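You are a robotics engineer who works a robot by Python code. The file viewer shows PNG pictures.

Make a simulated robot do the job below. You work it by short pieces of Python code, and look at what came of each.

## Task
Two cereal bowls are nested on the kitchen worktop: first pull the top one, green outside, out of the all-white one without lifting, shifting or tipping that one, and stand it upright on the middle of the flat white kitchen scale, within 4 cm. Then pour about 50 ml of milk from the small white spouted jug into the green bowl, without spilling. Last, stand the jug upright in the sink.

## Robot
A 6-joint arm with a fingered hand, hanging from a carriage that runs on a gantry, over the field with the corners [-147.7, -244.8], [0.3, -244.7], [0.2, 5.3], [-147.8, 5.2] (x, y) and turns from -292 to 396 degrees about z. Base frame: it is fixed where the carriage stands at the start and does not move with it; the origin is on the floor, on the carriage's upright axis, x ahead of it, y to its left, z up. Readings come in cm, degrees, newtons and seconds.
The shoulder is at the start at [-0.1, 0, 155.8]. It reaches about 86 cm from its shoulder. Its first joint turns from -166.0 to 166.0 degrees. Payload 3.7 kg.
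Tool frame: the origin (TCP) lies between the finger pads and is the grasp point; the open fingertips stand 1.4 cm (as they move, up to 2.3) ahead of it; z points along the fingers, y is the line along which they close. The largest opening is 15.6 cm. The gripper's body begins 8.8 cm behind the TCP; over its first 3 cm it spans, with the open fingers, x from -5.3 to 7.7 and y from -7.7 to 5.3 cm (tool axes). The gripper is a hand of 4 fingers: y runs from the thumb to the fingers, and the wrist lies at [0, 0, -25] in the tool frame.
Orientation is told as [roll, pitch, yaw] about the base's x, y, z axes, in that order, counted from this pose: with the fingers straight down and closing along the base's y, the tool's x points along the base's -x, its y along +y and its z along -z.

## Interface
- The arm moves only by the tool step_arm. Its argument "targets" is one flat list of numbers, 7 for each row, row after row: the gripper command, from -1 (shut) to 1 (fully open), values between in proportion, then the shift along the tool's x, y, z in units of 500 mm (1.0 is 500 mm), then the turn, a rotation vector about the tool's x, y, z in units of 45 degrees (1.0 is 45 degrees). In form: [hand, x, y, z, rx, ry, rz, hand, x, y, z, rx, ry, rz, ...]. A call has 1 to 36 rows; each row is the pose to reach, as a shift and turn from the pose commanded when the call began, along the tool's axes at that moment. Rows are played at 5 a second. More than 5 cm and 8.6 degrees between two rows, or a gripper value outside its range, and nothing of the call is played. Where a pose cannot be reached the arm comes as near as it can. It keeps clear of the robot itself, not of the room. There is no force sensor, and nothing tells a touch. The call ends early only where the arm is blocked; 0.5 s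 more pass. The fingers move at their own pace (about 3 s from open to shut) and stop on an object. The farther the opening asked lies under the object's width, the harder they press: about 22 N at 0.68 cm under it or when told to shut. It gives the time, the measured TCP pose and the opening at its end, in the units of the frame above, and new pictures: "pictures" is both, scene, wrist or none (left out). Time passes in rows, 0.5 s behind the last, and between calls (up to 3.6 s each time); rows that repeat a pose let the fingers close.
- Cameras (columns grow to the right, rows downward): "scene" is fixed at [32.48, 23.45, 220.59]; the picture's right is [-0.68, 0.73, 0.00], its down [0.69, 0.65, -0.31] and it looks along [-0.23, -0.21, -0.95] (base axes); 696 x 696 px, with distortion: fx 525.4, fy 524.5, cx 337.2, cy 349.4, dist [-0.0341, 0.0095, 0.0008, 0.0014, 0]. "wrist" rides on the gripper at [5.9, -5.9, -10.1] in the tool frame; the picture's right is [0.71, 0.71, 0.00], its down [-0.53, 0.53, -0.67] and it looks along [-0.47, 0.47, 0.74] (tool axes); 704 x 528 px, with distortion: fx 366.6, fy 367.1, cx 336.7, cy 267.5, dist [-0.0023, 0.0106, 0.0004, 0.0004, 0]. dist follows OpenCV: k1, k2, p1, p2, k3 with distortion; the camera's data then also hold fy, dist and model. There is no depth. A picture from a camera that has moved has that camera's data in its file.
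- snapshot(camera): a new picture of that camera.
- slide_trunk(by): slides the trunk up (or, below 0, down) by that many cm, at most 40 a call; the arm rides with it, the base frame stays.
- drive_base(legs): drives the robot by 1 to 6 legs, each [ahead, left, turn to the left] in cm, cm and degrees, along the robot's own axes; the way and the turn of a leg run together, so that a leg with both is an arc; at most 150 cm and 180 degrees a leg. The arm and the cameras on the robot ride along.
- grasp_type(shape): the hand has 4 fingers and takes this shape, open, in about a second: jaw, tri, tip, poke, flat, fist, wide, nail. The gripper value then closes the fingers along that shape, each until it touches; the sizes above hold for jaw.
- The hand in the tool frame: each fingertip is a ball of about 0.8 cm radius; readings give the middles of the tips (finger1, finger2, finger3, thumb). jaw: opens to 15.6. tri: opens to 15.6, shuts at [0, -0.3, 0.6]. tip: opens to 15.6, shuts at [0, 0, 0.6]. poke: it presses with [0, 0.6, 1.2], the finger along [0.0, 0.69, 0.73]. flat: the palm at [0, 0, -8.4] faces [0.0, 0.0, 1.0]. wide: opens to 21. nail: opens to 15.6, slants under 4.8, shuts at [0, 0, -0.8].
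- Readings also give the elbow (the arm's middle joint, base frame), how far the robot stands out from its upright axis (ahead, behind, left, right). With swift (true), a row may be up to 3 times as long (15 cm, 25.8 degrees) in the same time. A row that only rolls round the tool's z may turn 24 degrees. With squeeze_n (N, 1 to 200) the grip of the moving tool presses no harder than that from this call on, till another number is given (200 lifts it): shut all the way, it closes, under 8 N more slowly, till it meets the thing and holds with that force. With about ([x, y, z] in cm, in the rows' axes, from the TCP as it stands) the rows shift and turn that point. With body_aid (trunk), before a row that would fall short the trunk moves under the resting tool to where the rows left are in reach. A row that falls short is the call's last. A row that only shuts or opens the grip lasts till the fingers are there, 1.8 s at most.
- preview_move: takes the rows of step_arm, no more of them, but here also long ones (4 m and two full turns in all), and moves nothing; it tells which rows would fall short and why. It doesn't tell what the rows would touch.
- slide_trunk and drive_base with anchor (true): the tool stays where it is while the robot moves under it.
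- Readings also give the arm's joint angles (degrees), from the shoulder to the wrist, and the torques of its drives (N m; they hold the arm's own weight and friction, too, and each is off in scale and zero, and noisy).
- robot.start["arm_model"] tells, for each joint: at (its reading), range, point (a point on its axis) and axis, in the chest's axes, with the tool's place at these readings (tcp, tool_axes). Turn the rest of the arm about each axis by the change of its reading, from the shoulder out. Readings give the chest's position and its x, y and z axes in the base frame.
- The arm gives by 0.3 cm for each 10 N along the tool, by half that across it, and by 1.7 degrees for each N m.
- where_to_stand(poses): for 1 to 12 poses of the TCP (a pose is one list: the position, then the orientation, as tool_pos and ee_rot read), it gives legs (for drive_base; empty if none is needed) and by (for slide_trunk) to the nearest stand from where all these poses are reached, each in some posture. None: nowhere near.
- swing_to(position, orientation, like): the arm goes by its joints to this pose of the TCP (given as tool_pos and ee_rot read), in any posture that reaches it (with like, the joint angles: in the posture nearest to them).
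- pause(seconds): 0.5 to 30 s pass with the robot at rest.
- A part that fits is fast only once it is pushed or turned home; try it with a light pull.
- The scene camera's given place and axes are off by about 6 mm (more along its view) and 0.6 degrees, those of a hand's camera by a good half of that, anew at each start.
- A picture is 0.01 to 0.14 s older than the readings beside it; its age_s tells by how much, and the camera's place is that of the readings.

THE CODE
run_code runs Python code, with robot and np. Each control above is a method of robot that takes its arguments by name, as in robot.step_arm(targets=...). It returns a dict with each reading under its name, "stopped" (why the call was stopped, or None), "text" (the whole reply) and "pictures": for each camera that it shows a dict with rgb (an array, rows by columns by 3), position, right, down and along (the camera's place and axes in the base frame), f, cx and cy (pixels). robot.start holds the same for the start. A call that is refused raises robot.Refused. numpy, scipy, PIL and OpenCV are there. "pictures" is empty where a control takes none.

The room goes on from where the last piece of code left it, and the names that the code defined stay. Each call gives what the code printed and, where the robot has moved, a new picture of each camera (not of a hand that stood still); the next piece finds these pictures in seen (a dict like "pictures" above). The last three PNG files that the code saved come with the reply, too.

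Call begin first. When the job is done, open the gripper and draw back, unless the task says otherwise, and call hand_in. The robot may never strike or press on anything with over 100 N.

Request:
begin()

```text
The code runs in /workdir/runs/start0.
clock: 0.0
tool_pos: [33.94, -32.5, 98.81]
ee_rot: [0.1, -0.1, -0.1]
width: 15.57
shape: jaw
fingertips: [[8.58, 0.05, 0.63], [0.03, 8.6, 0.58], [-8.6, -0.01, 0.68], [-0.09, -8.52, 0.61]]
joint angles: [43.8, 31.4, 0.0, 55.7, -0.5, -87.1, -133.3]
joint torques: [0.45, 17.99, 0.15, 7.34, -0.15, -0.12, 0.07]
elbow: [14.88, -14.25, 128.71]
trunk travel left (down, up): [-62.5, 5.4]
robot x, y, heading: [0.25, 0.15, 0.1]
stands out: [43.5, 9.4, 9.4, 42.0]
chest position: [-0.15, -0.06, 155.76]
chest axes: [[1.0, 0.0, 0.0], [0.0, 1.0, 0.0], [0.0, 0.0, 1.0]]
at 0 s; pictures: scene, wrist
```

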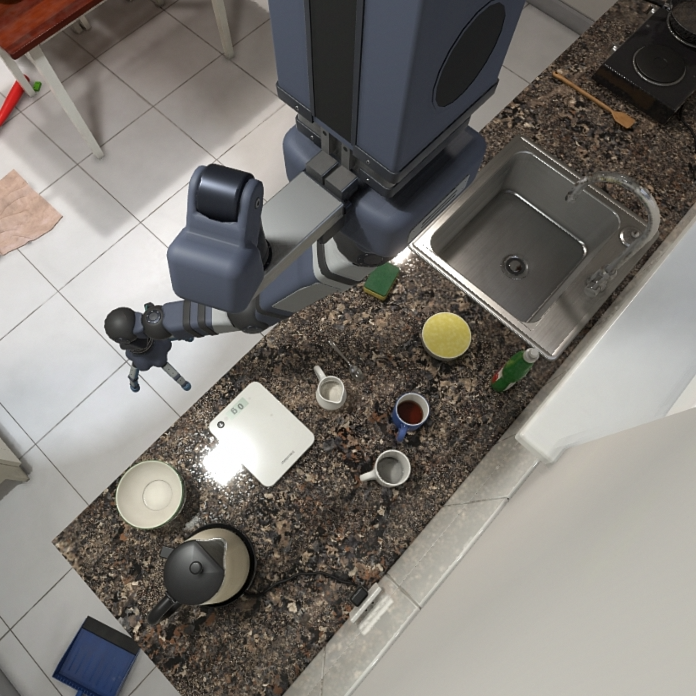

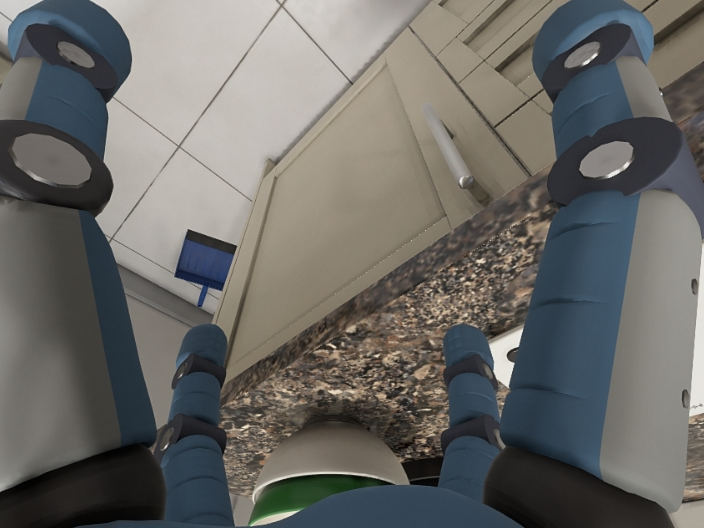

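```python
import json
s=robot.start
for k,v in s.items():
    if k!='pictures': print(k, ':', v)
for c,p in s['pictures'].items():
    print(c,{k:(v if k!='rgb' else v.shape) for k,v in p.items()})
from PIL import Image
im=Image.fromarray(s['pictures']['scene']['rgb'])
im.crop((90,330,370,620)).resize((1120,1160),Image.LANCZOS).save('a.png')
im.crop((290,280,510,510)).resize((1100,1150),Image.LANCZOS).save('b.png')
im.crop((400,110,696,400)).resize((1184,1160),Image.LANCZOS).save('c.png')
```

```text
stopped : None
text : clock: 0.0
tool_pos: [33.94, -32.5, 98.81]
ee_rot: [0.1, -0.1, -0.1]
width: 15.57
shape: jaw
fingertips: [[8.58, 0.05, 0.63], [0.03, 8.6, 0.58], [-8.6, -0.01, 0.68], [-0.09, -8.52, 0.61]]
joint angles: [43.8, 31.4, 0.0, 55.7, -0.5, -87.1, -133.3]
joint torques: [0.45, 17.99, 0.15, 7.34, -0.15, -0.12, 0.07]
elbow: [14.88, -14.25, 128.71]
trunk travel left (down, up): [-62.5, 5.4]
robot x, y, heading: [0.25, 0.15, 0.1]
stands out: [43.5, 9.4, 9.4, 42.0]
chest position: [-0.15, -0.06, 155.76]
chest axes: [[1.0, 0.0, 0.0], [0.0, 1.0, 0.0], [0.0, 0.0, 1.0]]
clock : 0.0
tool_pos : [33.94, -32.5, 98.81]
ee_rot : [0.1, -0.1, -0.1]
width : 15.57
shape : jaw
fingertips : [[8.58, 0.05, 0.63], [0.03, 8.6, 0.58], [-8.6, -0.01, 0.68], [-0.09, -8.52, 0.61]]
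joint angles : [43.8, 31.4, 0.0, 55.7, -0.5, -87.1, -133.3]
joint torques : [0.45, 17.99, 0.15, 7.34, -0.15, -0.12, 0.07]
elbow : [14.88, -14.25, 128.71]
trunk travel left (down, up) : [-62.5, 5.4]
robot x, y, heading : [0.25, 0.15, 0.1]
stands out : [43.5, 9.4, 9.4, 42.0]
chest position : [-0.15, -0.06, 155.76]
chest axes : [[1.0, 0.0, 0.0], [0.0, 1.0, 0.0], [0.0, 0.0, 1.0]]
arm_model : {'at': [43.77, 31.41, 0.0, 55.71, -0.52, -87.13, -133.26], 'range': [[-164.0, 164.0], [-66.0, 124.0], [0.0, 0.0], [2.0, 147.0], [-84.0, 84.0], [-115.0, 115.0], [-172.0, 172.0]], 'point': [[0.0, 0.0, 9.84], [0.0, 0.0, 0.0], [3.83, -3.67, -8.69], [14.94, -14.31, -27.13], [28.69, -27.49, -31.6], [34.01, -32.49, -31.97], [34.01, -32.49, -38.97]], 'axis': [[0.0, 0.0, -1.0], [-0.6918, -0.7221, 0.0], [0.0, 0.0, 0.0], [-0.6918, -0.7221, 0.0], [-0.0362, 0.0347, -0.9987], [-0.6853, -0.7283, -0.0005], [0.0003, 0.0003, -1.0]], 'slides': [False, False, False, False, False, False, False], 'tcp': [34.02, -32.48, -57.0], 'tool_axes': [[-1.0, 0.0, -0.0003], [0.0, 1.0, 0.0003], [0.0003, 0.0003, -1.0]]}
scene {'position': array([ 32.48,  23.45, 220.59]), 'right': array([-0.6845,  0.729 ,  0.    ]), 'down': array([ 0.6926,  0.6503, -0.3122]), 'along': array([-0.2276, -0.2137, -0.95  ]), 'f': 525.4, 'cx': 337.2, 'cy': 349.4, 'fy': 524.5, 'dist': array([-0.0341,  0.0095,  0.0008,  0.0014,  0.    ]), 'model': 'radial', 'age_s': 0.045, 'rgb': (696, 696, 3)}
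wrist {'position': array([ 28.02, -38.33, 108.95]), 'right': array([-7.064e-01,  7.078e-01,  3.000e-04]), 'down': array([0.5255, 0.5243, 0.6701]), 'along': array([ 0.4741,  0.4735, -0.7423]), 'f': 366.6, 'cx': 336.7, 'cy': 267.5, 'fy': 367.1, 'dist': array([-0.0023,  0.0106,  0.0004,  0.0004,  0.    ]), 'model': 'radial', 'age_s': 0.031, 'rgb': (528, 704, 3)}
at 0 s; pictures: a.png, b.png, c.png
```

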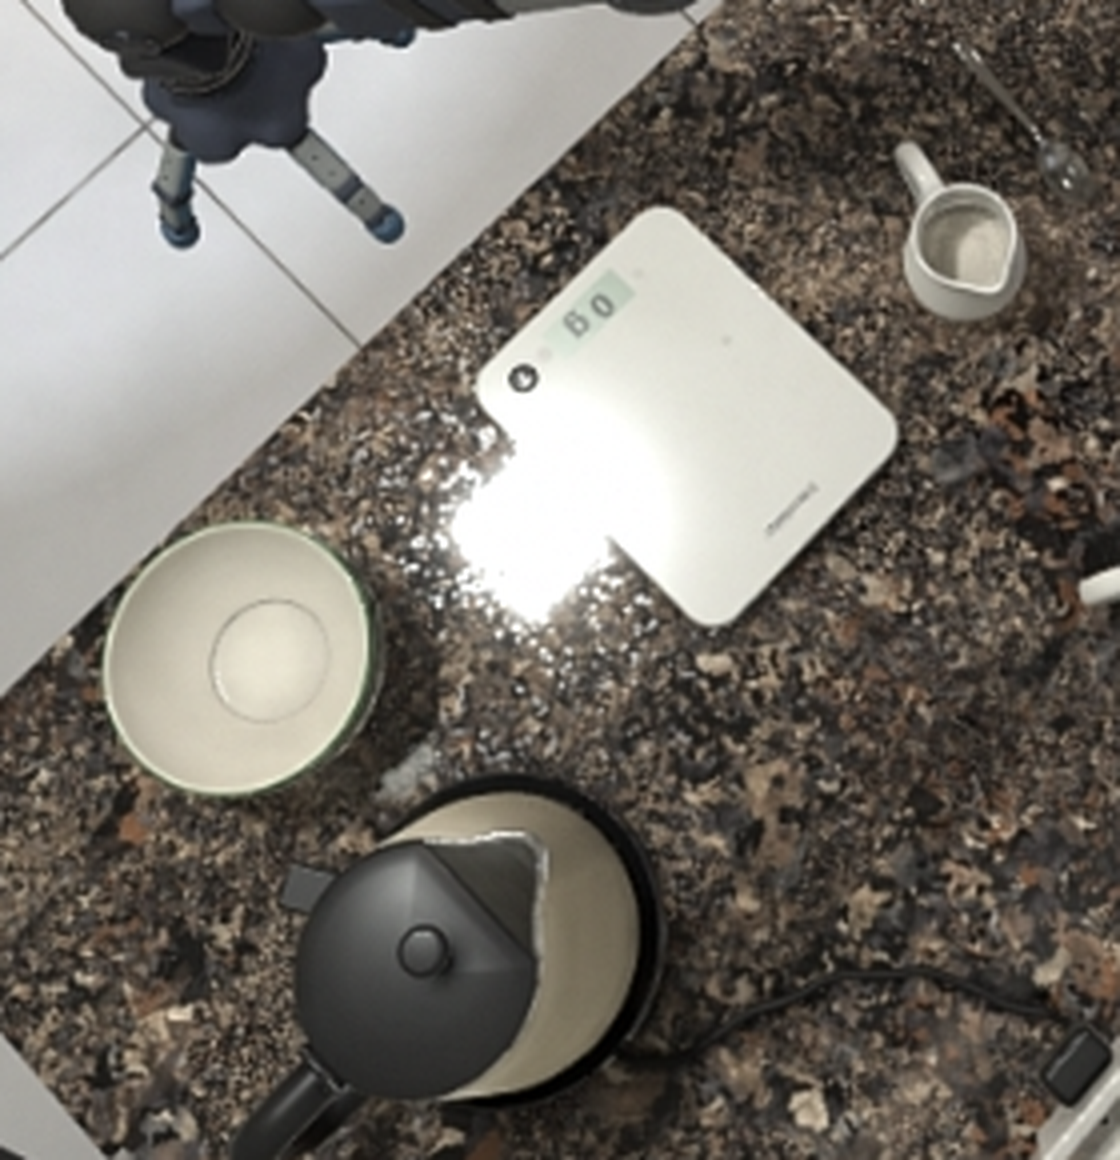

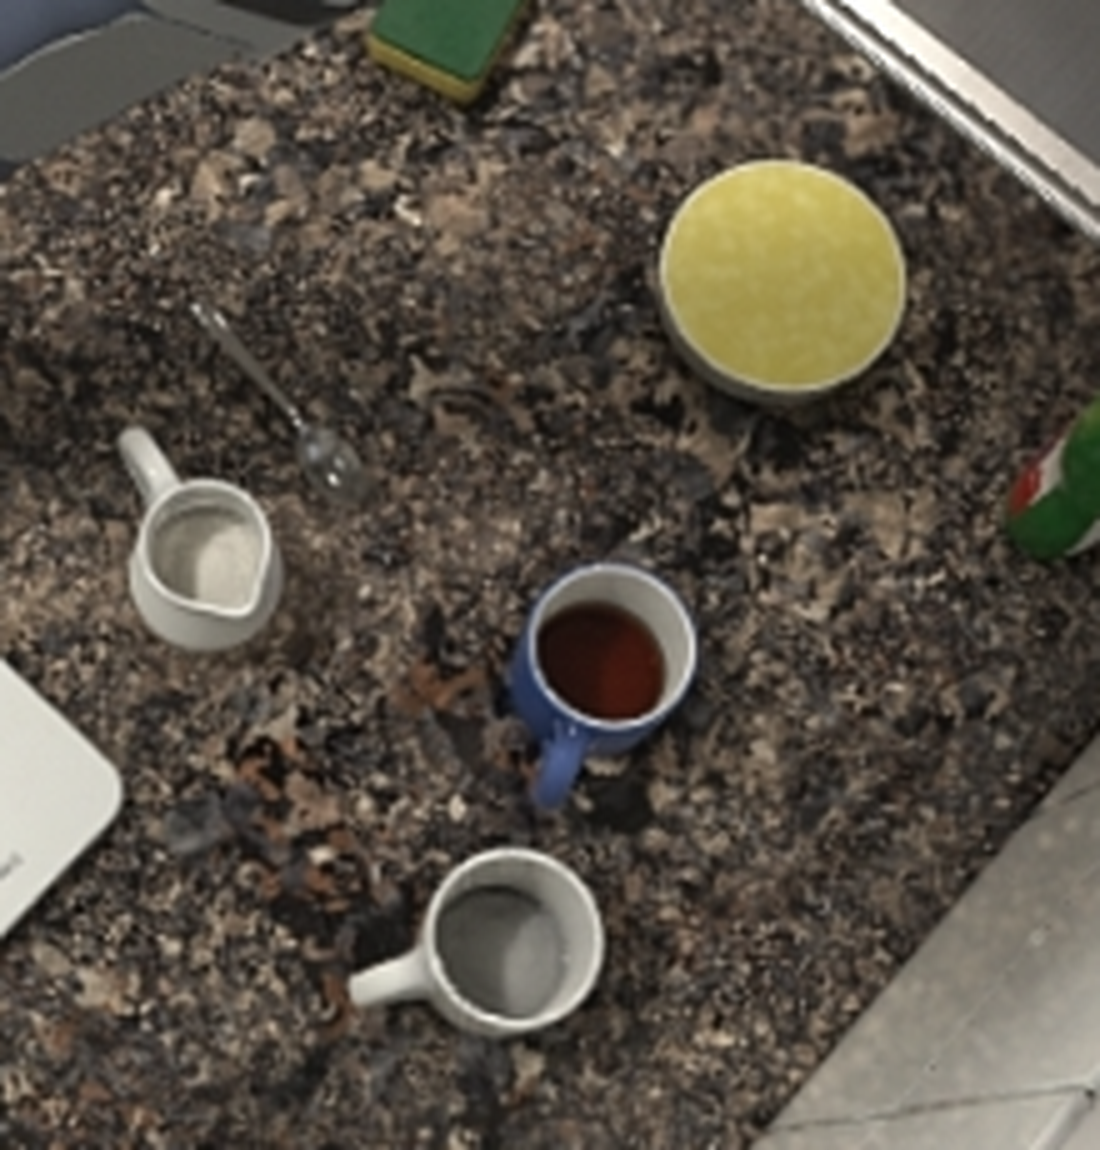

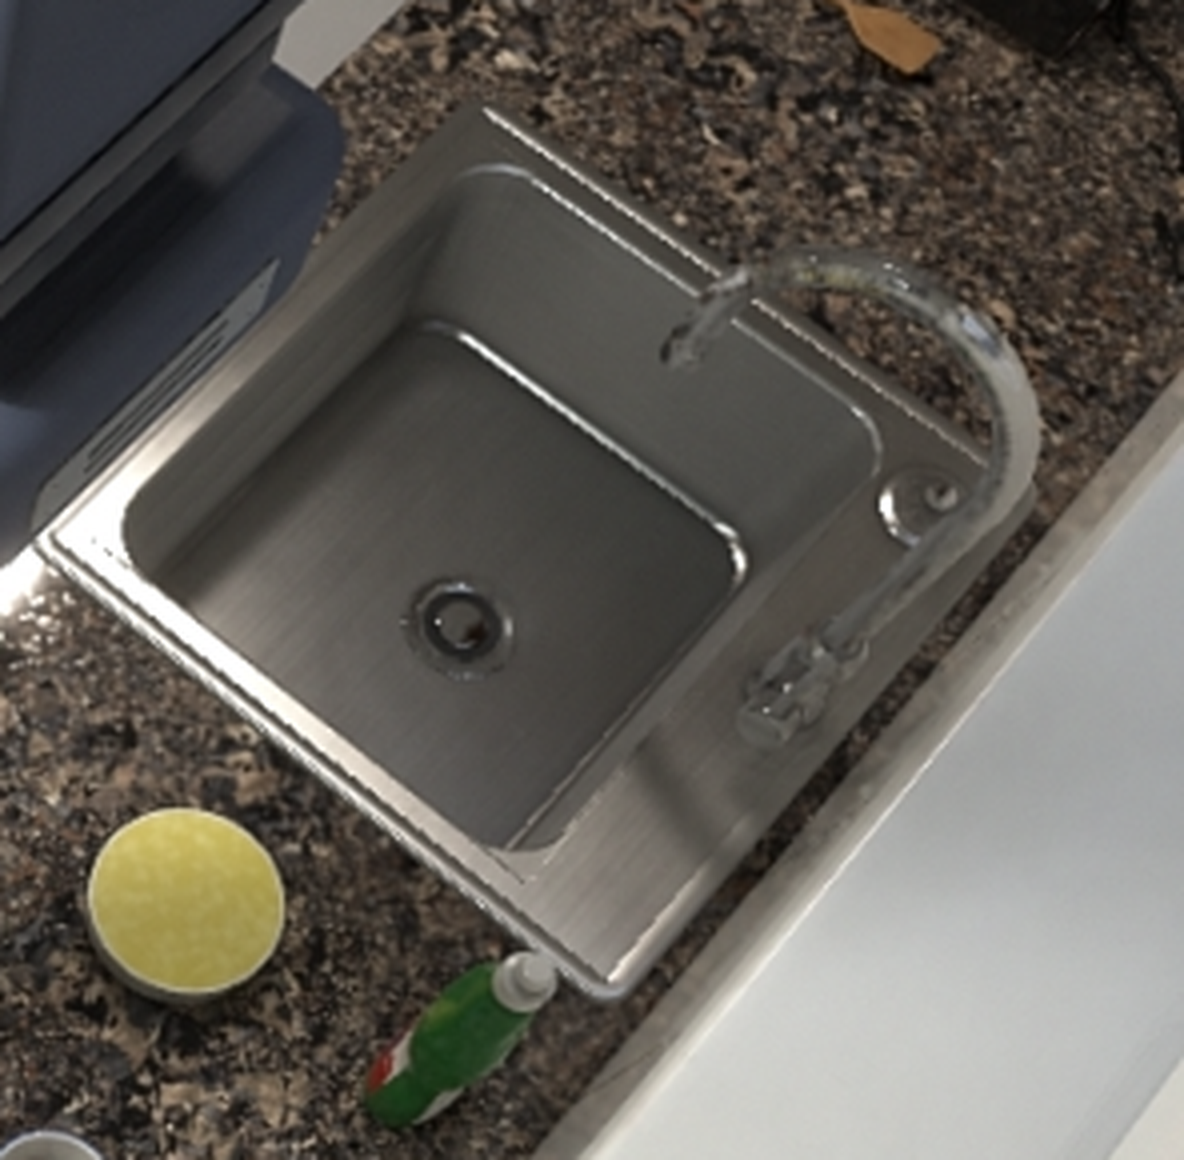

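```python
import cv2, time, pickle
from scipy.spatial.transform import Rotation as Rot, Slerp
from scipy.optimize import least_squares
from PIL import ImageDraw
np.set_printoptions(precision=2,suppress=True,linewidth=160)
R0=np.diag([-1.,1,-1])
def rpy2R(r): return Rot.from_euler('xyz',r,degrees=True).as_matrix()@R0
def R2rpy(R): return Rot.from_matrix(R@R0.T).as_euler('xyz',degrees=True)
def Kof(c): return np.array([[c['f'],0,c['cx']],[0,c.get('fy',c['f']),c['cy']],[0,0,1.]])
def camR(c):
    M=np.array([c['right'],c['down'],c['along']],float)
    u,_,vt=np.linalg.svd(M); return u@vt
def ray(c,uv):
    uv=np.array(uv,float).reshape(-1,1,2)
    n=cv2.undistortPoints(uv,Kof(c),np.array(c['dist'],float)).reshape(-1,2)
    d=np.c_[n,np.ones(len(n))]@camR(c)
    return d/np.linalg.norm(d,axis=1,keepdims=True)
def onz(c,uv,z):
    d=ray(c,uv); p=np.array(c['position'],float)
    r=p+d*((z-p[2])/d[:,2])[:,None]
    return r if len(r)>1 else r[0]
def proj(c,P):
    P=np.array(P,float).reshape(-1,3)
    Q=(P-np.array(c['position']))@camR(c).T
    uv,_=cv2.projectPoints(Q,np.zeros(3),np.zeros(3),Kof(c),np.array(c['dist'],float))
    uv=uv.reshape(-1,2); uv[Q[:,2]<=0.5]=np.nan
    return uv
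def tri(obs):
    A=np.zeros((3,3));b=np.zeros(3)
    for c,uv in obs:
        d=ray(c,uv)[0];M=np.eye(3)-np.outer(d,d);A+=M;b+=M@np.array(c['position'])
    P=np.linalg.solve(A,b)
    return P,[np.round(proj(c,P)[0]-np.array(uv),1) for c,uv in obs]
def crop(c,box,k,name,pts=None,grid=None):
    im=Image.fromarray(c['rgb']).crop(box); im=im.resize((int(im.width*k),int(im.height*k)),Image.BICUBIC)
    d=ImageDraw.Draw(im)
    if grid:
        for u in range((box[0]//grid+1)*grid,box[2],grid):
            x=(u+.5-box[0])*k; d.line([x,0,x,8],fill=(255,255,0)); d.text((x+2,8),str(u),fill=(255,255,0))
        for v in range((box[1]//grid+1)*grid,box[3],grid):
            y=(v+.5-box[1])*k; d.line([0,y,8,y],fill=(255,255,0)); d.text((10,y-4),str(v),fill=(255,255,0))
    if pts is not None:
        for u,v in pts:
            if np.isnan(u): continue
            x=(u+.5-box[0])*k;y=(v+.5-box[1])*k
            d.ellipse([x-1.5,y-1.5,x+1.5,y+1.5],fill=(255,0,0))
    im.save(name)
S0=s['pictures']['scene'];W0=s['pictures']['wrist']
print(tri([(S0,(53,542)),(W0,(224,403))]))
for z in (85,88,90,92):
    print(z,'edge',onz(S0,[(53,542),(265,333),(590,25)],z).tolist())
    print(onz(W0,[(224,403),(540,196)],z))
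for n,uv,z in [('bowl',(150,495),99),('scale',(262,434),92),('jug',(331,390),98),('kettle',(215,566),91),('sink',(514,265),75),('blue',(411,408),99),('white',(393,468),99),('yellow',(446,335),95)]:
    print(n,onz(S0,uv,z))
```

```text
(array([ 79.11, -18.52,  85.38]), [array([28.7,  0.4]), array([-45.7,  18.7])])
85 edge [[84.12521025084149, -23.879021342188654, 85.0], [10.113344535057582, -24.770018677016733, 85.0], [-147.24214978043005, -24.614275248472094, 85.0]]
[[ 70.84 -16.6   85.  ]
 [ 27.48 -17.38  85.  ]]
88 edge [[82.98253283545301, -22.83184187448037, 88.0], [10.608218540477065, -23.703125425072994, 88.0], [-143.26570277592168, -23.550827901725167, 88.0]]
[[ 65.48 -19.32  88.  ]
 [ 27.55 -20.    88.  ]]
90 edge [[82.2207478918607, -22.13372222934152, 90.0], [10.938134544090051, -22.991863257110513, 90.0], [-140.61473810624943, -22.84186300389388, 90.0]]
[[ 61.9  -21.13  90.  ]
 [ 27.59 -21.75  90.  ]]
92 edge [[81.45896294826836, -21.435602584202666, 92.0], [11.268050547703037, -22.280601089148025, 92.0], [-137.96377343657718, -22.132898106062594, 92.0]]
[[ 58.32 -22.95  92.  ]
 [ 27.64 -23.5   92.  ]]
bowl [ 57.31 -10.99  99.  ]
scale [30.23 -3.96 92.  ]
jug [11.6   1.81 98.  ]
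kettle [59.    9.73 91.  ]
sink [-59.88  11.69  75.  ]
blue [ 2.07 18.68 99.  ]
white [15.38 24.76 99.  ]
yellow [-19.35  12.71  95.  ]
at 0 s; pictures: none, as the robot has not moved
```

```python
ST={'r':s,'grip':1.0}
LOG=[]
def upd(r):
    ST['r']=r; LOG.append({k:v for k,v in r.items() if k!='pictures'})
    if r.get('stopped'): print('STOPPED',r['stopped'])
    return r
def pose():
    r=ST['r']; return np.array(r['tool_pos'],float),rpy2R(r['ee_rot'])
def show(r=None):
    r=r or ST['r']
    print({k:r.get(k) for k in ('clock','tool_pos','ee_rot','width','joint angles','elbow','chest position','stopped')})
def rows_for(wps,base=None):
    p0,Ra=base or pose(); out=[]
    for p,R,g in wps:
        out+= [float(g)]+list(Ra.T@(np.array(p)-p0)/50.)+list(Rot.from_matrix(Ra.T@R).as_rotvec(degrees=True)/45.)
    return [float(x) for x in out]
def interp(pa,Ra,pb,Rb,g,dp=2.5,da=5.,ease=True,nmin=1):
    ang=np.degrees(Rot.from_matrix(Ra.T@Rb).magnitude()); dist=np.linalg.norm(np.array(pb)-pa)
    f=1.5 if ease else 1
    n=max(nmin,int(np.ceil(f*max(dist/dp,ang/da))))
    sl=Slerp([0,1],Rot.from_matrix([Ra,Rb])); w=[]
    for i in range(1,n+1):
        t=i/n
        if ease: t=t*t*(3-2*t)
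        w.append((pa+(np.array(pb)-pa)*t,sl(t).as_matrix(),g))
    return w
def play(wps,pictures=None,**kw):
    base=pose(); r=None
    for i in range(0,len(wps),36):
        ch=wps[i:i+36]; last=i+36>=len(wps)
        a=dict(kw)
        if last and pictures: a['pictures']=pictures
        r=upd(robot.step_arm(targets=rows_for(ch,base),**a))
        ST['grip']=ch[-1][2]
        base=(np.array(ch[-1][0]),ch[-1][1])
        if r['stopped']: print(r['text']); break
    return r
def move(p=None,R=None,g=None,dp=3.,da=6.,pictures=None,nmin=1,**kw):
    pa,Ra=pose(); p=pa if p is None else np.array(p,float); R=Ra if R is None else np.array(R,float)
    if R.shape==(3,): R=rpy2R(R)
    g=ST['grip'] if g is None else g
    return play(interp(pa,Ra,p,R,g,dp,da,nmin=nmin),pictures,**kw)
def grip(g,n=2,pictures=None,**kw):
    r=upd(robot.step_arm(targets=[float(g),0,0,0,0,0,0]*n,**({'pictures':pictures} if pictures else {}),**kw)); ST['grip']=g; return r
def snap(c): 
    r=robot.snapshot(camera=c); return r['pictures'][c]
AM=s['arm_model']
def fk(q,chest=None,head=0.):
    R=np.eye(3);t=np.zeros(3);pts=[]
    for i in range(7):
        a=np.array(AM['axis'][i]);p=np.array(AM['point'][i]);pts.append(R@p+t)
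        if np.linalg.norm(a)<.5: continue
        Ri=Rot.from_rotvec(a/np.linalg.norm(a)*np.radians(q[i]-AM['at'][i])).as_matrix()
        t=t+R@(p-Ri@p);R=R@Ri
    H=Rot.from_euler('z',head,degrees=True).as_matrix()
    c=np.array(ST['r']['chest position'] if chest is None else chest)
    return c+H@(R@np.array(AM['tcp'])+t),H@R@np.array(AM['tool_axes']).T,c+np.array(pts)@H.T
LO=np.array([r[0] for r in AM['range']]);HI=np.array([r[1] for r in AM['range']]);IDX=[0,1,3,4,5,6]
def ik(p,R,q0=None,chest=None,head=0.):
    q0=np.array(ST['r']['joint angles'] if q0 is None else q0,float)
    def f(x):
        q=np.zeros(7);q[IDX]=x;pp,RR,_=fk(q,chest,head)
        return np.r_[pp-p,Rot.from_matrix(RR@R.T).as_rotvec(degrees=True)*.5]
    o=least_squares(f,np.clip(q0[IDX],LO[IDX]+.1,HI[IDX]-.1),bounds=(LO[IDX],HI[IDX]))
    q=np.zeros(7);q[IDX]=o.x;return q,np.linalg.norm(o.fun)
print(fk(s['joint angles'])[:2])
move([34,-32.5,116],[0,0,0]);show()
for sh in ['tri','tip','nail','wide','jaw']:
    r=upd(robot.grasp_type(shape=sh)); print(sh,r['width'],r['fingertips'])
    if sh in('tri','tip'):
        r=grip(-0.2,2,pictures='wrist'); print('  ',r['width'],r['fingertips']); Image.fromarray(r['pictures']['wrist']['rgb']).save(sh+'.png')
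ST['grip']=1.0
show()
```

```text
(array([ 33.85, -32.56,  98.75]), array([[-1.,  0.,  0.],
       [ 0.,  1.,  0.],
       [-0.,  0., -1.]]))
{'clock': 1.9, 'tool_pos': [34.13, -32.58, 112.66], 'ee_rot': [0.1, -0.1, -0.1], 'width': 15.57, 'joint angles': [43.6, 33.7, 0.0, 81.5, 0.0, -115.2, -133.7], 'elbow': [15.6, -15.3, 129.96], 'chest position': [-0.15, -0.06, 155.76], 'stopped': None}
tri 15.57 [[8.58, 0.05, 0.63], [0.03, 8.6, 0.58], [-8.6, -0.01, 0.68], [-0.09, -8.52, 0.61]]
   6.2 [[3.9, 0.0, 0.59], [0.04, 3.82, 0.63], [-3.81, -0.01, 0.65], [-0.07, -3.84, 0.63]]
tip 15.04 [[11.1, -0.01, -0.83], [-0.1, 8.49, 0.74], [-11.02, -0.01, -0.8], [0.01, -8.48, 0.73]]
   6.24 [[11.49, -0.04, -1.14], [0.02, 3.95, 0.54], [-11.48, 0.01, -1.24], [0.02, -3.87, 0.54]]
nail 14.71 [[11.45, 0.06, -1.03], [0.04, 8.46, 0.75], [-11.48, 0.01, -1.24], [0.02, -8.48, 0.66]]
wide 21.01 [[11.45, 0.06, -1.03], [0.07, 11.28, -1.09], [-11.48, 0.01, -1.24], [-0.05, -11.35, -1.31]]
jaw 15.59 [[8.68, -0.05, 0.6], [-0.02, 8.67, 0.69], [-8.72, 0.07, 0.67], [-0.01, -8.57, 0.66]]
{'clock': 11.7, 'tool_pos': [34.09, -32.6, 112.64], 'ee_rot': [0.1, -0.1, -0.1], 'width': 15.59, 'joint angles': [43.7, 33.7, 0.0, 81.5, 0.1, -115.2, -133.7], 'elbow': [15.65, -15.11, 129.28], 'chest position': [-0.15, -0.06, 155.76], 'stopped': None}
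at 12 s; pictures: scene, wrist, tri.png, tip.png
```

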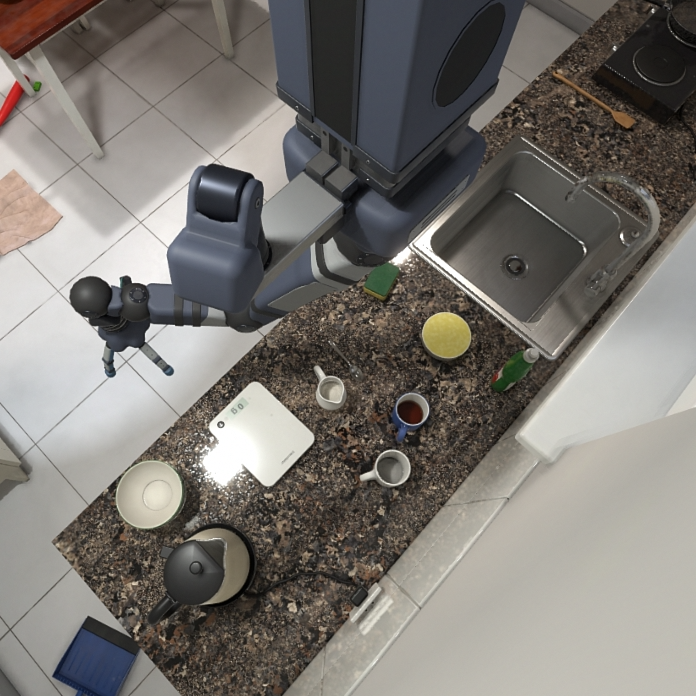

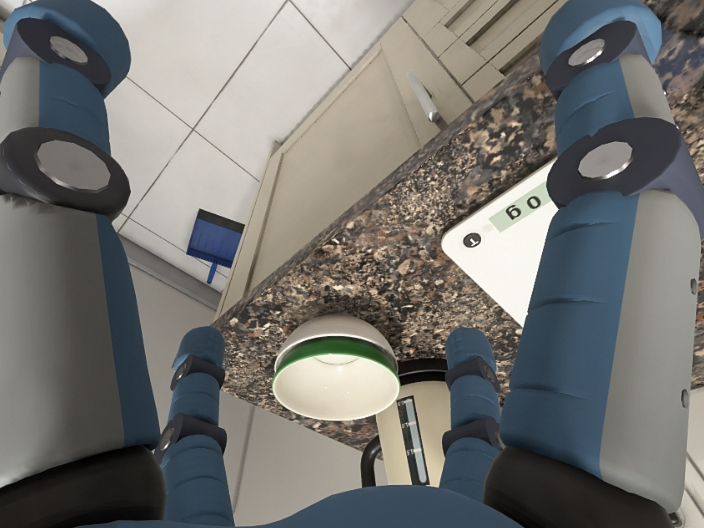

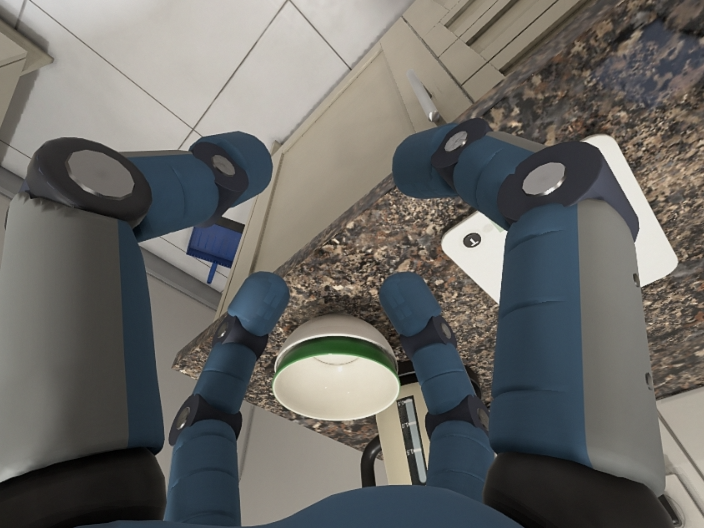

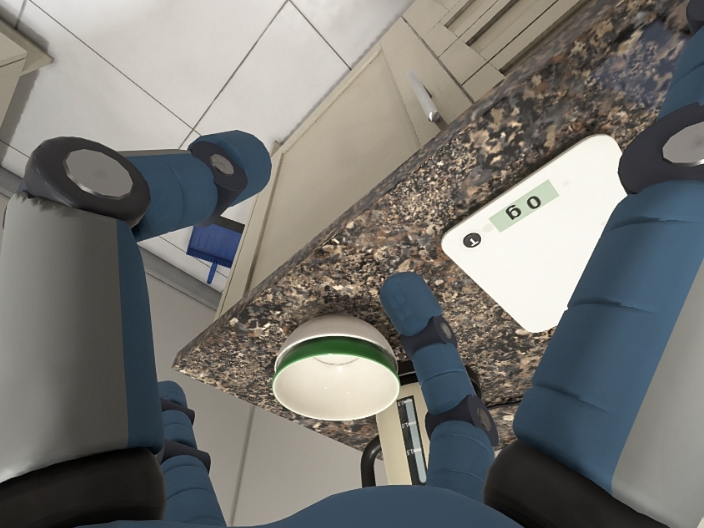

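```python
W1=seen['wrist'];S1=seen['scene']
print(LOG[0]['text'])
crop(W1,(255,295,420,435),7,'a.png',grid=10)
crop(S1,(105,450,200,540),11,'b.png',grid=10)
Wt=dict(W1);Wt['rgb']=np.array(Image.open('tip.png'))
crop(Wt,(420,120,660,350),4.5,'c.png',grid=10)
```

```text
clock: 1.9
tool_pos: [34.13, -32.58, 112.66]
ee_rot: [0.1, -0.1, -0.1]
width: 15.57
shape: jaw
fingertips: [[8.58, 0.05, 0.63], [0.03, 8.6, 0.58], [-8.6, -0.01, 0.68], [-0.09, -8.52, 0.61]]
joint angles: [43.6, 33.7, 0.0, 81.5, 0.0, -115.2, -133.7]
joint torques: [0.34, 18.17, -0.15, 7.53, -0.13, -0.09, -0.03]
elbow: [15.6, -15.3, 129.96]
out of reach, approached as far as the arm can: row 7 (row 7: joint 5 at its end (1 is at the shoulder); short by 1.2 cm and 0.0 degrees)
joints allow a turn about the tool's z of: [300.0, -40.0]
trunk travel left (down, up): [-62.5, 5.4]
robot x, y, heading: [0.25, 0.15, 0.1]
stands out: [43.7, 9.4, 9.4, 42.1]
chest position: [-0.15, -0.06, 155.76]
chest axes: [[1.0, 0.0, 0.0], [0.0, 1.0, 0.0], [0.0, 0.0, 1.0]]
at 12 s; pictures: a.png, b.png, c.png
```

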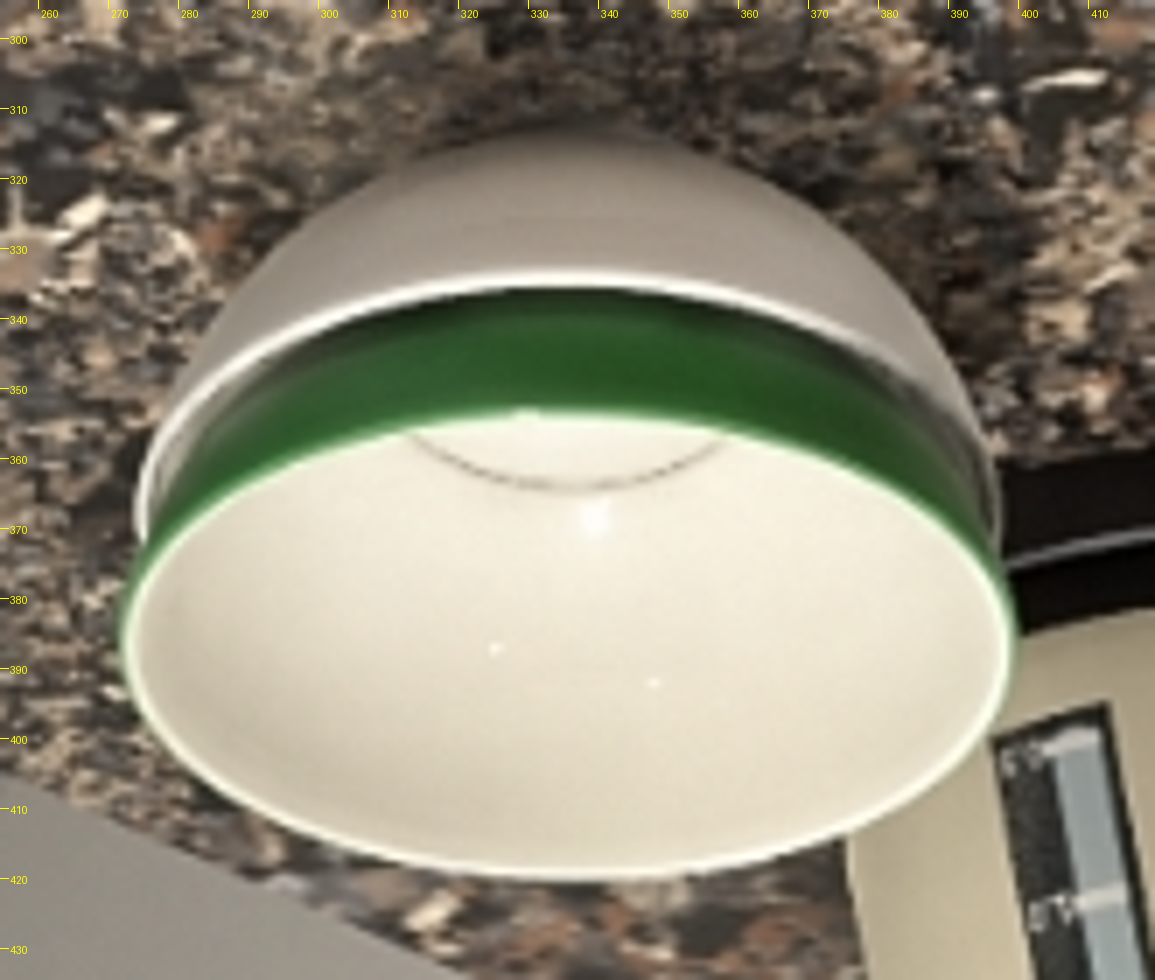

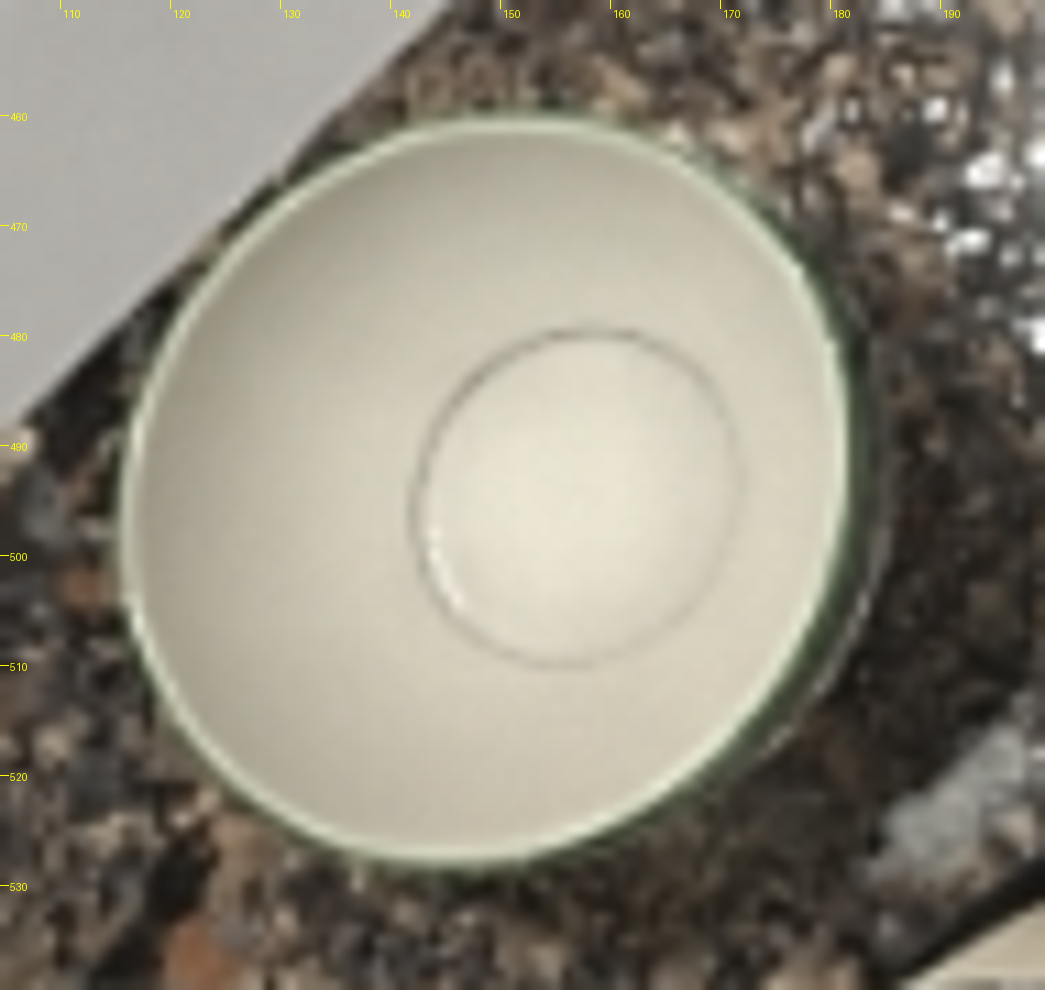

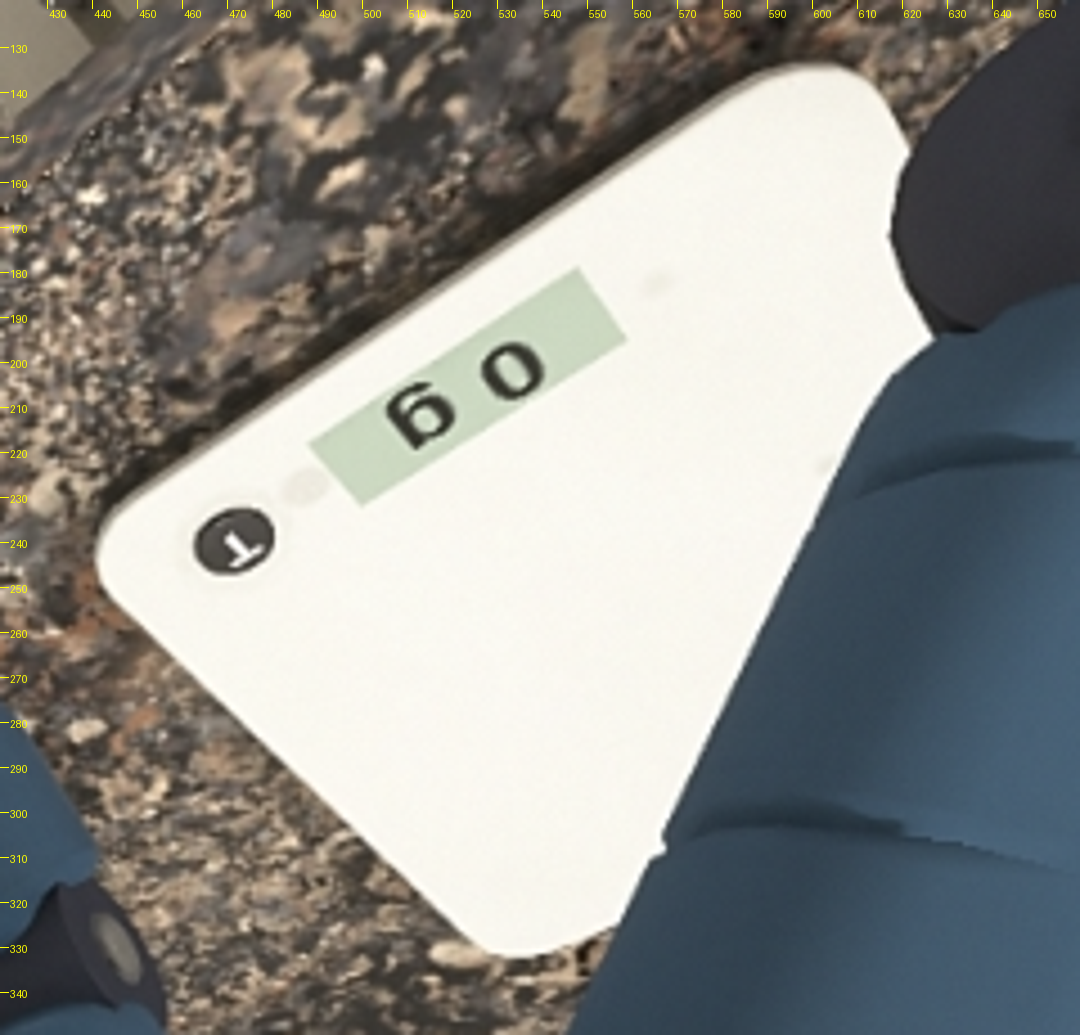

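```python
def uncrop(pts,box,k): return np.array(pts,float)/k+np.array(box[:2])-.5
def circ(c,r,n=360,tilt=(0,0)):
    a=np.linspace(0,2*np.pi,n,endpoint=False)
    return np.c_[c[0]+r*np.cos(a),c[1]+r*np.sin(a),c[2]+r*(tilt[0]*np.cos(a)+tilt[1]*np.sin(a))]
def cres(c,uv,x):
    P=onz(c,uv,x[2]).reshape(-1,3);d=P[:,:2]-x[:2];n=np.linalg.norm(d,axis=1)
    Q=np.c_[x[:2]+d/n[:,None]*x[3],np.full(len(P),x[2])]
    T=np.c_[-d[:,1],d[:,0],0*n]/n[:,None]
    q=proj(c,Q);t=proj(c,Q+.01*T)-q;t/=np.linalg.norm(t,axis=1,keepdims=True)
    e=np.array(uv)-q
    return e[:,0]*t[:,1]-e[:,1]*t[:,0]
def fitcirc(obs,x0):
    o=least_squares(lambda x:np.concatenate([cres(c,uv,x) for c,uv in obs]),x0)
    return o.x,np.sqrt(np.mean(o.fun**2))
gW=uncrop([(130,640),(160,555),(250,480),(400,428),(560,413),(720,425),(870,475),(970,550),(1008,640),(970,735),(870,815),(720,862),(570,876),(400,858),(260,805),(165,725)],(255,295),7)
gS=uncrop([(515,124),(370,152),(250,235),(160,380),(127,530),(150,660),(240,785),(350,843),(460,857),(600,825),(720,740),(810,610),(843,450),(820,320),(750,210),(640,143)],(105,450),11)
print('green',fitcirc([(W1,gW),(S1,gS)],[57,-11,100,7.5]))
wW=uncrop([(140,515),(165,440),(250,360),(400,297),(565,277),(720,295),(850,345),(960,425),(997,515)],(255,295),7)
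wS=uncrop([(886,450),(882,530),(862,610),(825,680),(770,750),(865,330)],(105,450),11)
print('white',fitcirc([(W1,wW),(S1,wS)],[57,-11,98,7.5]))
iW=uncrop([(415,437),(470,470),(570,489),(660,473),(722,438)],(255,295),7)
iS=uncrop([(590,332),(480,378),(415,510),(460,622),(560,666),(690,600),(745,480),(700,378)],(105,450),11)
print('inner',fitcirc([(W1,iW),(S1,iS)],[57,-11,94,3.5]))
T_w=uncrop([(234,541)],(420,120),4.5)[0];T_s=uncrop([(523,378)],(90,330),4)[0]
print('T',tri([(W1,T_w),(S1,T_s)]))
o_w=uncrop([(512,371)],(420,120),4.5)[0];o_s=uncrop([(602,306)],(90,330),4)[0]
print('0',tri([(W1,o_w),(S1,o_s)]))
print(onz(W1,uncrop([(308,441),(578,267),(628,339),(362,507)],(420,120),4.5),92.5))
print(onz(S1,uncrop([(660,195),(910,432),(715,640),(465,388)],(90,330),4),92.5))
```

```text
green (array([ 56.44, -10.65, 100.38,   7.34]), np.float64(1.943984874219557))
white (array([ 55.88, -11.  ,  98.3 ,   7.25]), np.float64(1.3633952241200158))
inner (array([ 56.66, -10.81,  94.58,   3.43]), np.float64(1.6333873552140141))
T (array([ 35.04, -12.76,  93.37]), [array([-4.7,  2.5]), array([ 1.8, -1.2])])
0 (array([ 28.62, -12.57,  93.37]), [array([-5.4,  3.3]), array([ 1.5, -1.5])])
[[ 32.08 -13.24  92.5 ]
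 [ 26.05 -13.18  92.5 ]
 [ 26.04 -10.81  92.5 ]
 [ 32.14 -10.75  92.5 ]]
[[ 21.68 -15.33  92.5 ]
 [ 21.64   6.52  92.5 ]
 [ 38.44   6.65  92.5 ]
 [ 38.45 -15.25  92.5 ]]
at 12 s; pictures: none, as the robot has not moved
```

```python
def upd(r):
    ST['r']=r; LOG.append({k:v for k,v in r.items() if k!='pictures'})
    if r.get('stopped'): print('STOPPED',r['stopped'])
    for l in r['text'].split('\n'):
        if any(w in l for w in ('out of reach','short','blocked','bump','cut')): print('!!',l)
    return r
VIEWS=[]
def keep(name=None):
    c=snap('wrist'); c=dict(c); c['tool']=pose(); c['tips']=ST['r']['fingertips']; VIEWS.append(c)
    if name: Image.fromarray(c['rgb']).save(name)
    return c
r=upd(robot.grasp_type(shape='wide'))
keep()
for p,o in [((36,-18,111),(0,0,0)),((36,-12,111),(0,0,45)),((40,-8,111),(0,0,-45)),((34,-8,111),(0,0,-225)),((34,-8,111),(0,0,-135)),((30,-14,109),(0,0,-255))]:
    q,e=ik(np.array(p,float),rpy2R(o),q0=[20,30,0,80,0,-110,-110-o[2]]);print(p,o,q,round(e,2))
# finger geometry from the wrist picture (tool frame)
pT,RT=np.array(LOG[-2]['tool_pos']),rpy2R(LOG[-2]['ee_rot'])
ct=dict(W1);ct['position']=RT.T@(W1['position']-pT)
for k in('right','down','along'):ct[k]=RT.T@W1[k]
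print(ct['position'],ct['right'],ct['down'],ct['along'])
def onplane(c,uv,ax,val):
    d=ray(c,uv)[0];return c['position']+d*(val-c['position'][ax])/d[ax]
for off in (0.8,1.0):
    print('jaw open: dip',onplane(ct,(587,50),1,-off),'pip',onplane(ct,(606,159),1,-off))
    print('6.2 open: dip',onplane(ct,(456,141),1,-off),'pip',onplane(ct,(544,178),1,-off))
```

```text
(36, -18, 111) (0, 0, 0) [  26.4    20.2     0.     97.12    0.   -115.   -116.41] 2.33
(36, -12, 111) (0, 0, 45) [  18.28   15.56    0.    102.87    0.   -115.   -153.29] 3.11
(40, -8, 111) (0, 0, -45) [  11.18   21.33    0.     95.7     0.   -115.    -56.19] 2.11
(34, -8, 111) (0, 0, -225) [  13.08    9.4     0.    110.32   -0.   -115.    121.91] 3.89
(34, -8, 111) (0, 0, -135) [  13.07    9.38    0.    110.34   -0.   -115.     31.92] 3.89
(30, -14, 109) (0, 0, -255) [  24.81    6.21    0.    112.13    0.   -115.    140.18] 2.7
[  5.95  -5.85 -10.24] [ 0.71  0.71 -0.  ] [-0.53  0.53 -0.67] [-0.47  0.47  0.75]
jaw open: dip [ 8.48 -0.8  -1.27] pip [ 7.18 -0.8  -4.54]
6.2 open: dip [ 5.38 -0.8  -0.78] pip [ 6.35 -0.8  -4.07]
jaw open: dip [ 8.38 -1.   -1.62] pip [ 7.14 -1.   -4.76]
6.2 open: dip [ 5.41 -1.   -1.15] pip [ 6.33 -1.   -4.31]
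at 13 s; pictures: scene, wrist
```

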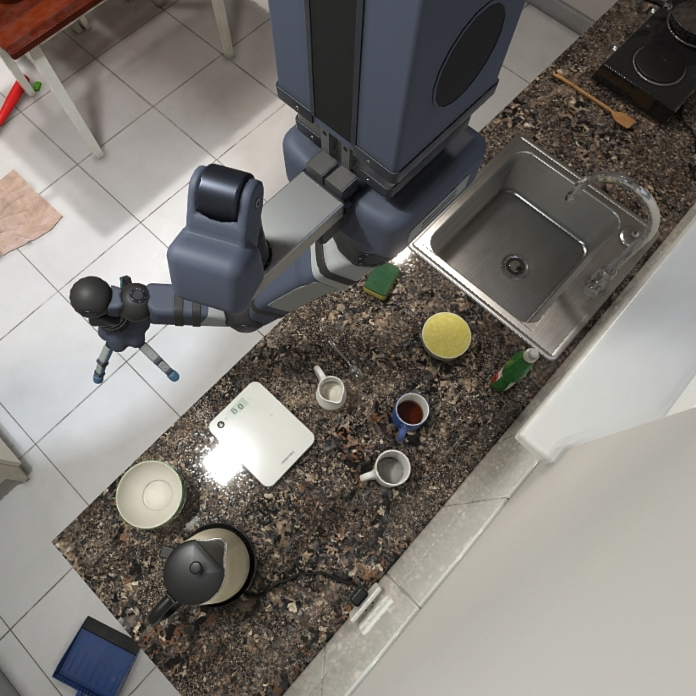

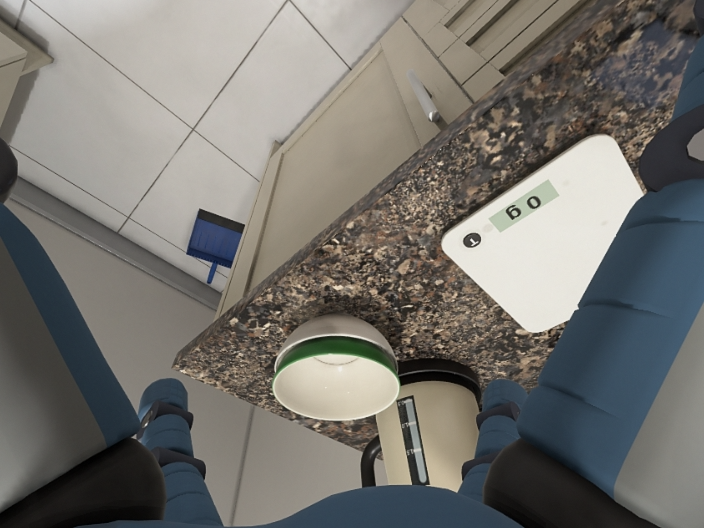

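```python
upd(robot.slide_trunk(by=5));show()
def check(wps,chest=None,head=None,q0=None,verbose=False):
    q=np.array(ST['r']['joint angles'] if q0 is None else q0,float);worst=0;qs=[]
    head=ST['r']['robot x, y, heading'][2] if head is None else head
    for p,R,g in wps:
        q,e=ik(np.array(p,float),R,q,chest,head);worst=max(worst,e);qs.append(q)
    qs=np.array(qs)
    if verbose: print('worst',round(worst,2),'min',qs.min(0),'max',qs.max(0))
    return worst,qs
def go(p=None,R=None,g=None,dp=3.,da=6.,pictures=None,nmin=1,**kw):
    pa,Ra=pose(); p=pa if p is None else np.array(p,float); R=Ra if R is None else np.array(R,float)
    if R.shape==(3,): R=rpy2R(R)
    g=ST['grip'] if g is None else g
    w=interp(pa,Ra,p,R,g,dp,da,nmin=nmin)
    worst,qs=check(w)
    if worst>0.3: raise Exception('unreachable %.2f %s'%(worst,qs[-1]))
    return play(w,pictures,**kw)
go((36,-22,111),(0,0,0));keep();show()
go((38,-14,110),(0,0,35));keep('a.png');show()
go((40,-12,110),(0,0,-45));keep('b.png');show()
go((38,-12,110),(0,0,-135));keep();show()
go((35,-8,109),(0,0,-225));keep('c.png');show()
```

```text
{'clock': 13.9, 'tool_pos': [34.1, -32.51, 117.59], 'ee_rot': [0.1, -0.1, -0.1], 'width': 20.95, 'joint angles': [43.7, 33.7, 0.0, 81.4, 0.1, -115.1, -133.7], 'elbow': [15.6, -14.93, 134.47], 'chest position': [-0.13, -0.01, 160.79], 'stopped': None}
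{'clock': 15.6, 'tool_pos': [35.95, -22.06, 110.78], 'ee_rot': [0.1, -0.1, -0.1], 'width': 20.95, 'joint angles': [31.4, 22.2, 0.0, 86.8, -0.1, -109.0, -121.3], 'elbow': [13.6, -8.47, 130.69], 'chest position': [-0.13, -0.01, 160.79], 'stopped': None}
{'clock': 17.7, 'tool_pos': [37.96, -13.96, 110.27], 'ee_rot': [-0.2, 0.6, 35.4], 'width': 20.95, 'joint angles': [20.1, 19.1, 0.0, 90.1, -1.9, -109.4, -143.6], 'elbow': [13.34, -5.32, 129.78], 'chest position': [-0.13, -0.0, 160.79], 'stopped': None}
{'clock': 22.1, 'tool_pos': [40.01, -12.28, 109.9], 'ee_rot': [0.6, 0.0, -45.1], 'width': 20.95, 'joint angles': [16.9, 21.0, 0.0, 86.3, 1.1, -107.1, -62.8], 'elbow': [14.75, -4.57, 130.7], 'chest position': [-0.12, -0.01, 160.79], 'stopped': None}
{'clock': 27.1, 'tool_pos': [37.92, -11.7, 110.0], 'ee_rot': [-0.2, -0.2, -134.9], 'width': 20.95, 'joint angles': [17.2, 17.9, 0.0, 91.5, -0.4, -109.6, 28.2], 'elbow': [13.09, -4.03, 129.74], 'chest position': [-0.13, -0.01, 160.79], 'stopped': None}
{'clock': 31.9, 'tool_pos': [35.1, -7.95, 109.05], 'ee_rot': [0.1, 0.1, 134.8], 'width': 20.95, 'joint angles': [12.7, 11.1, 0.0, 99.1, -0.3, -110.2, 122.8], 'elbow': [9.49, -2.36, 128.28], 'chest position': [-0.12, -0.01, 160.79], 'stopped': None}
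at 32 s; pictures: scene, wrist, a.png, b.png, c.png
```

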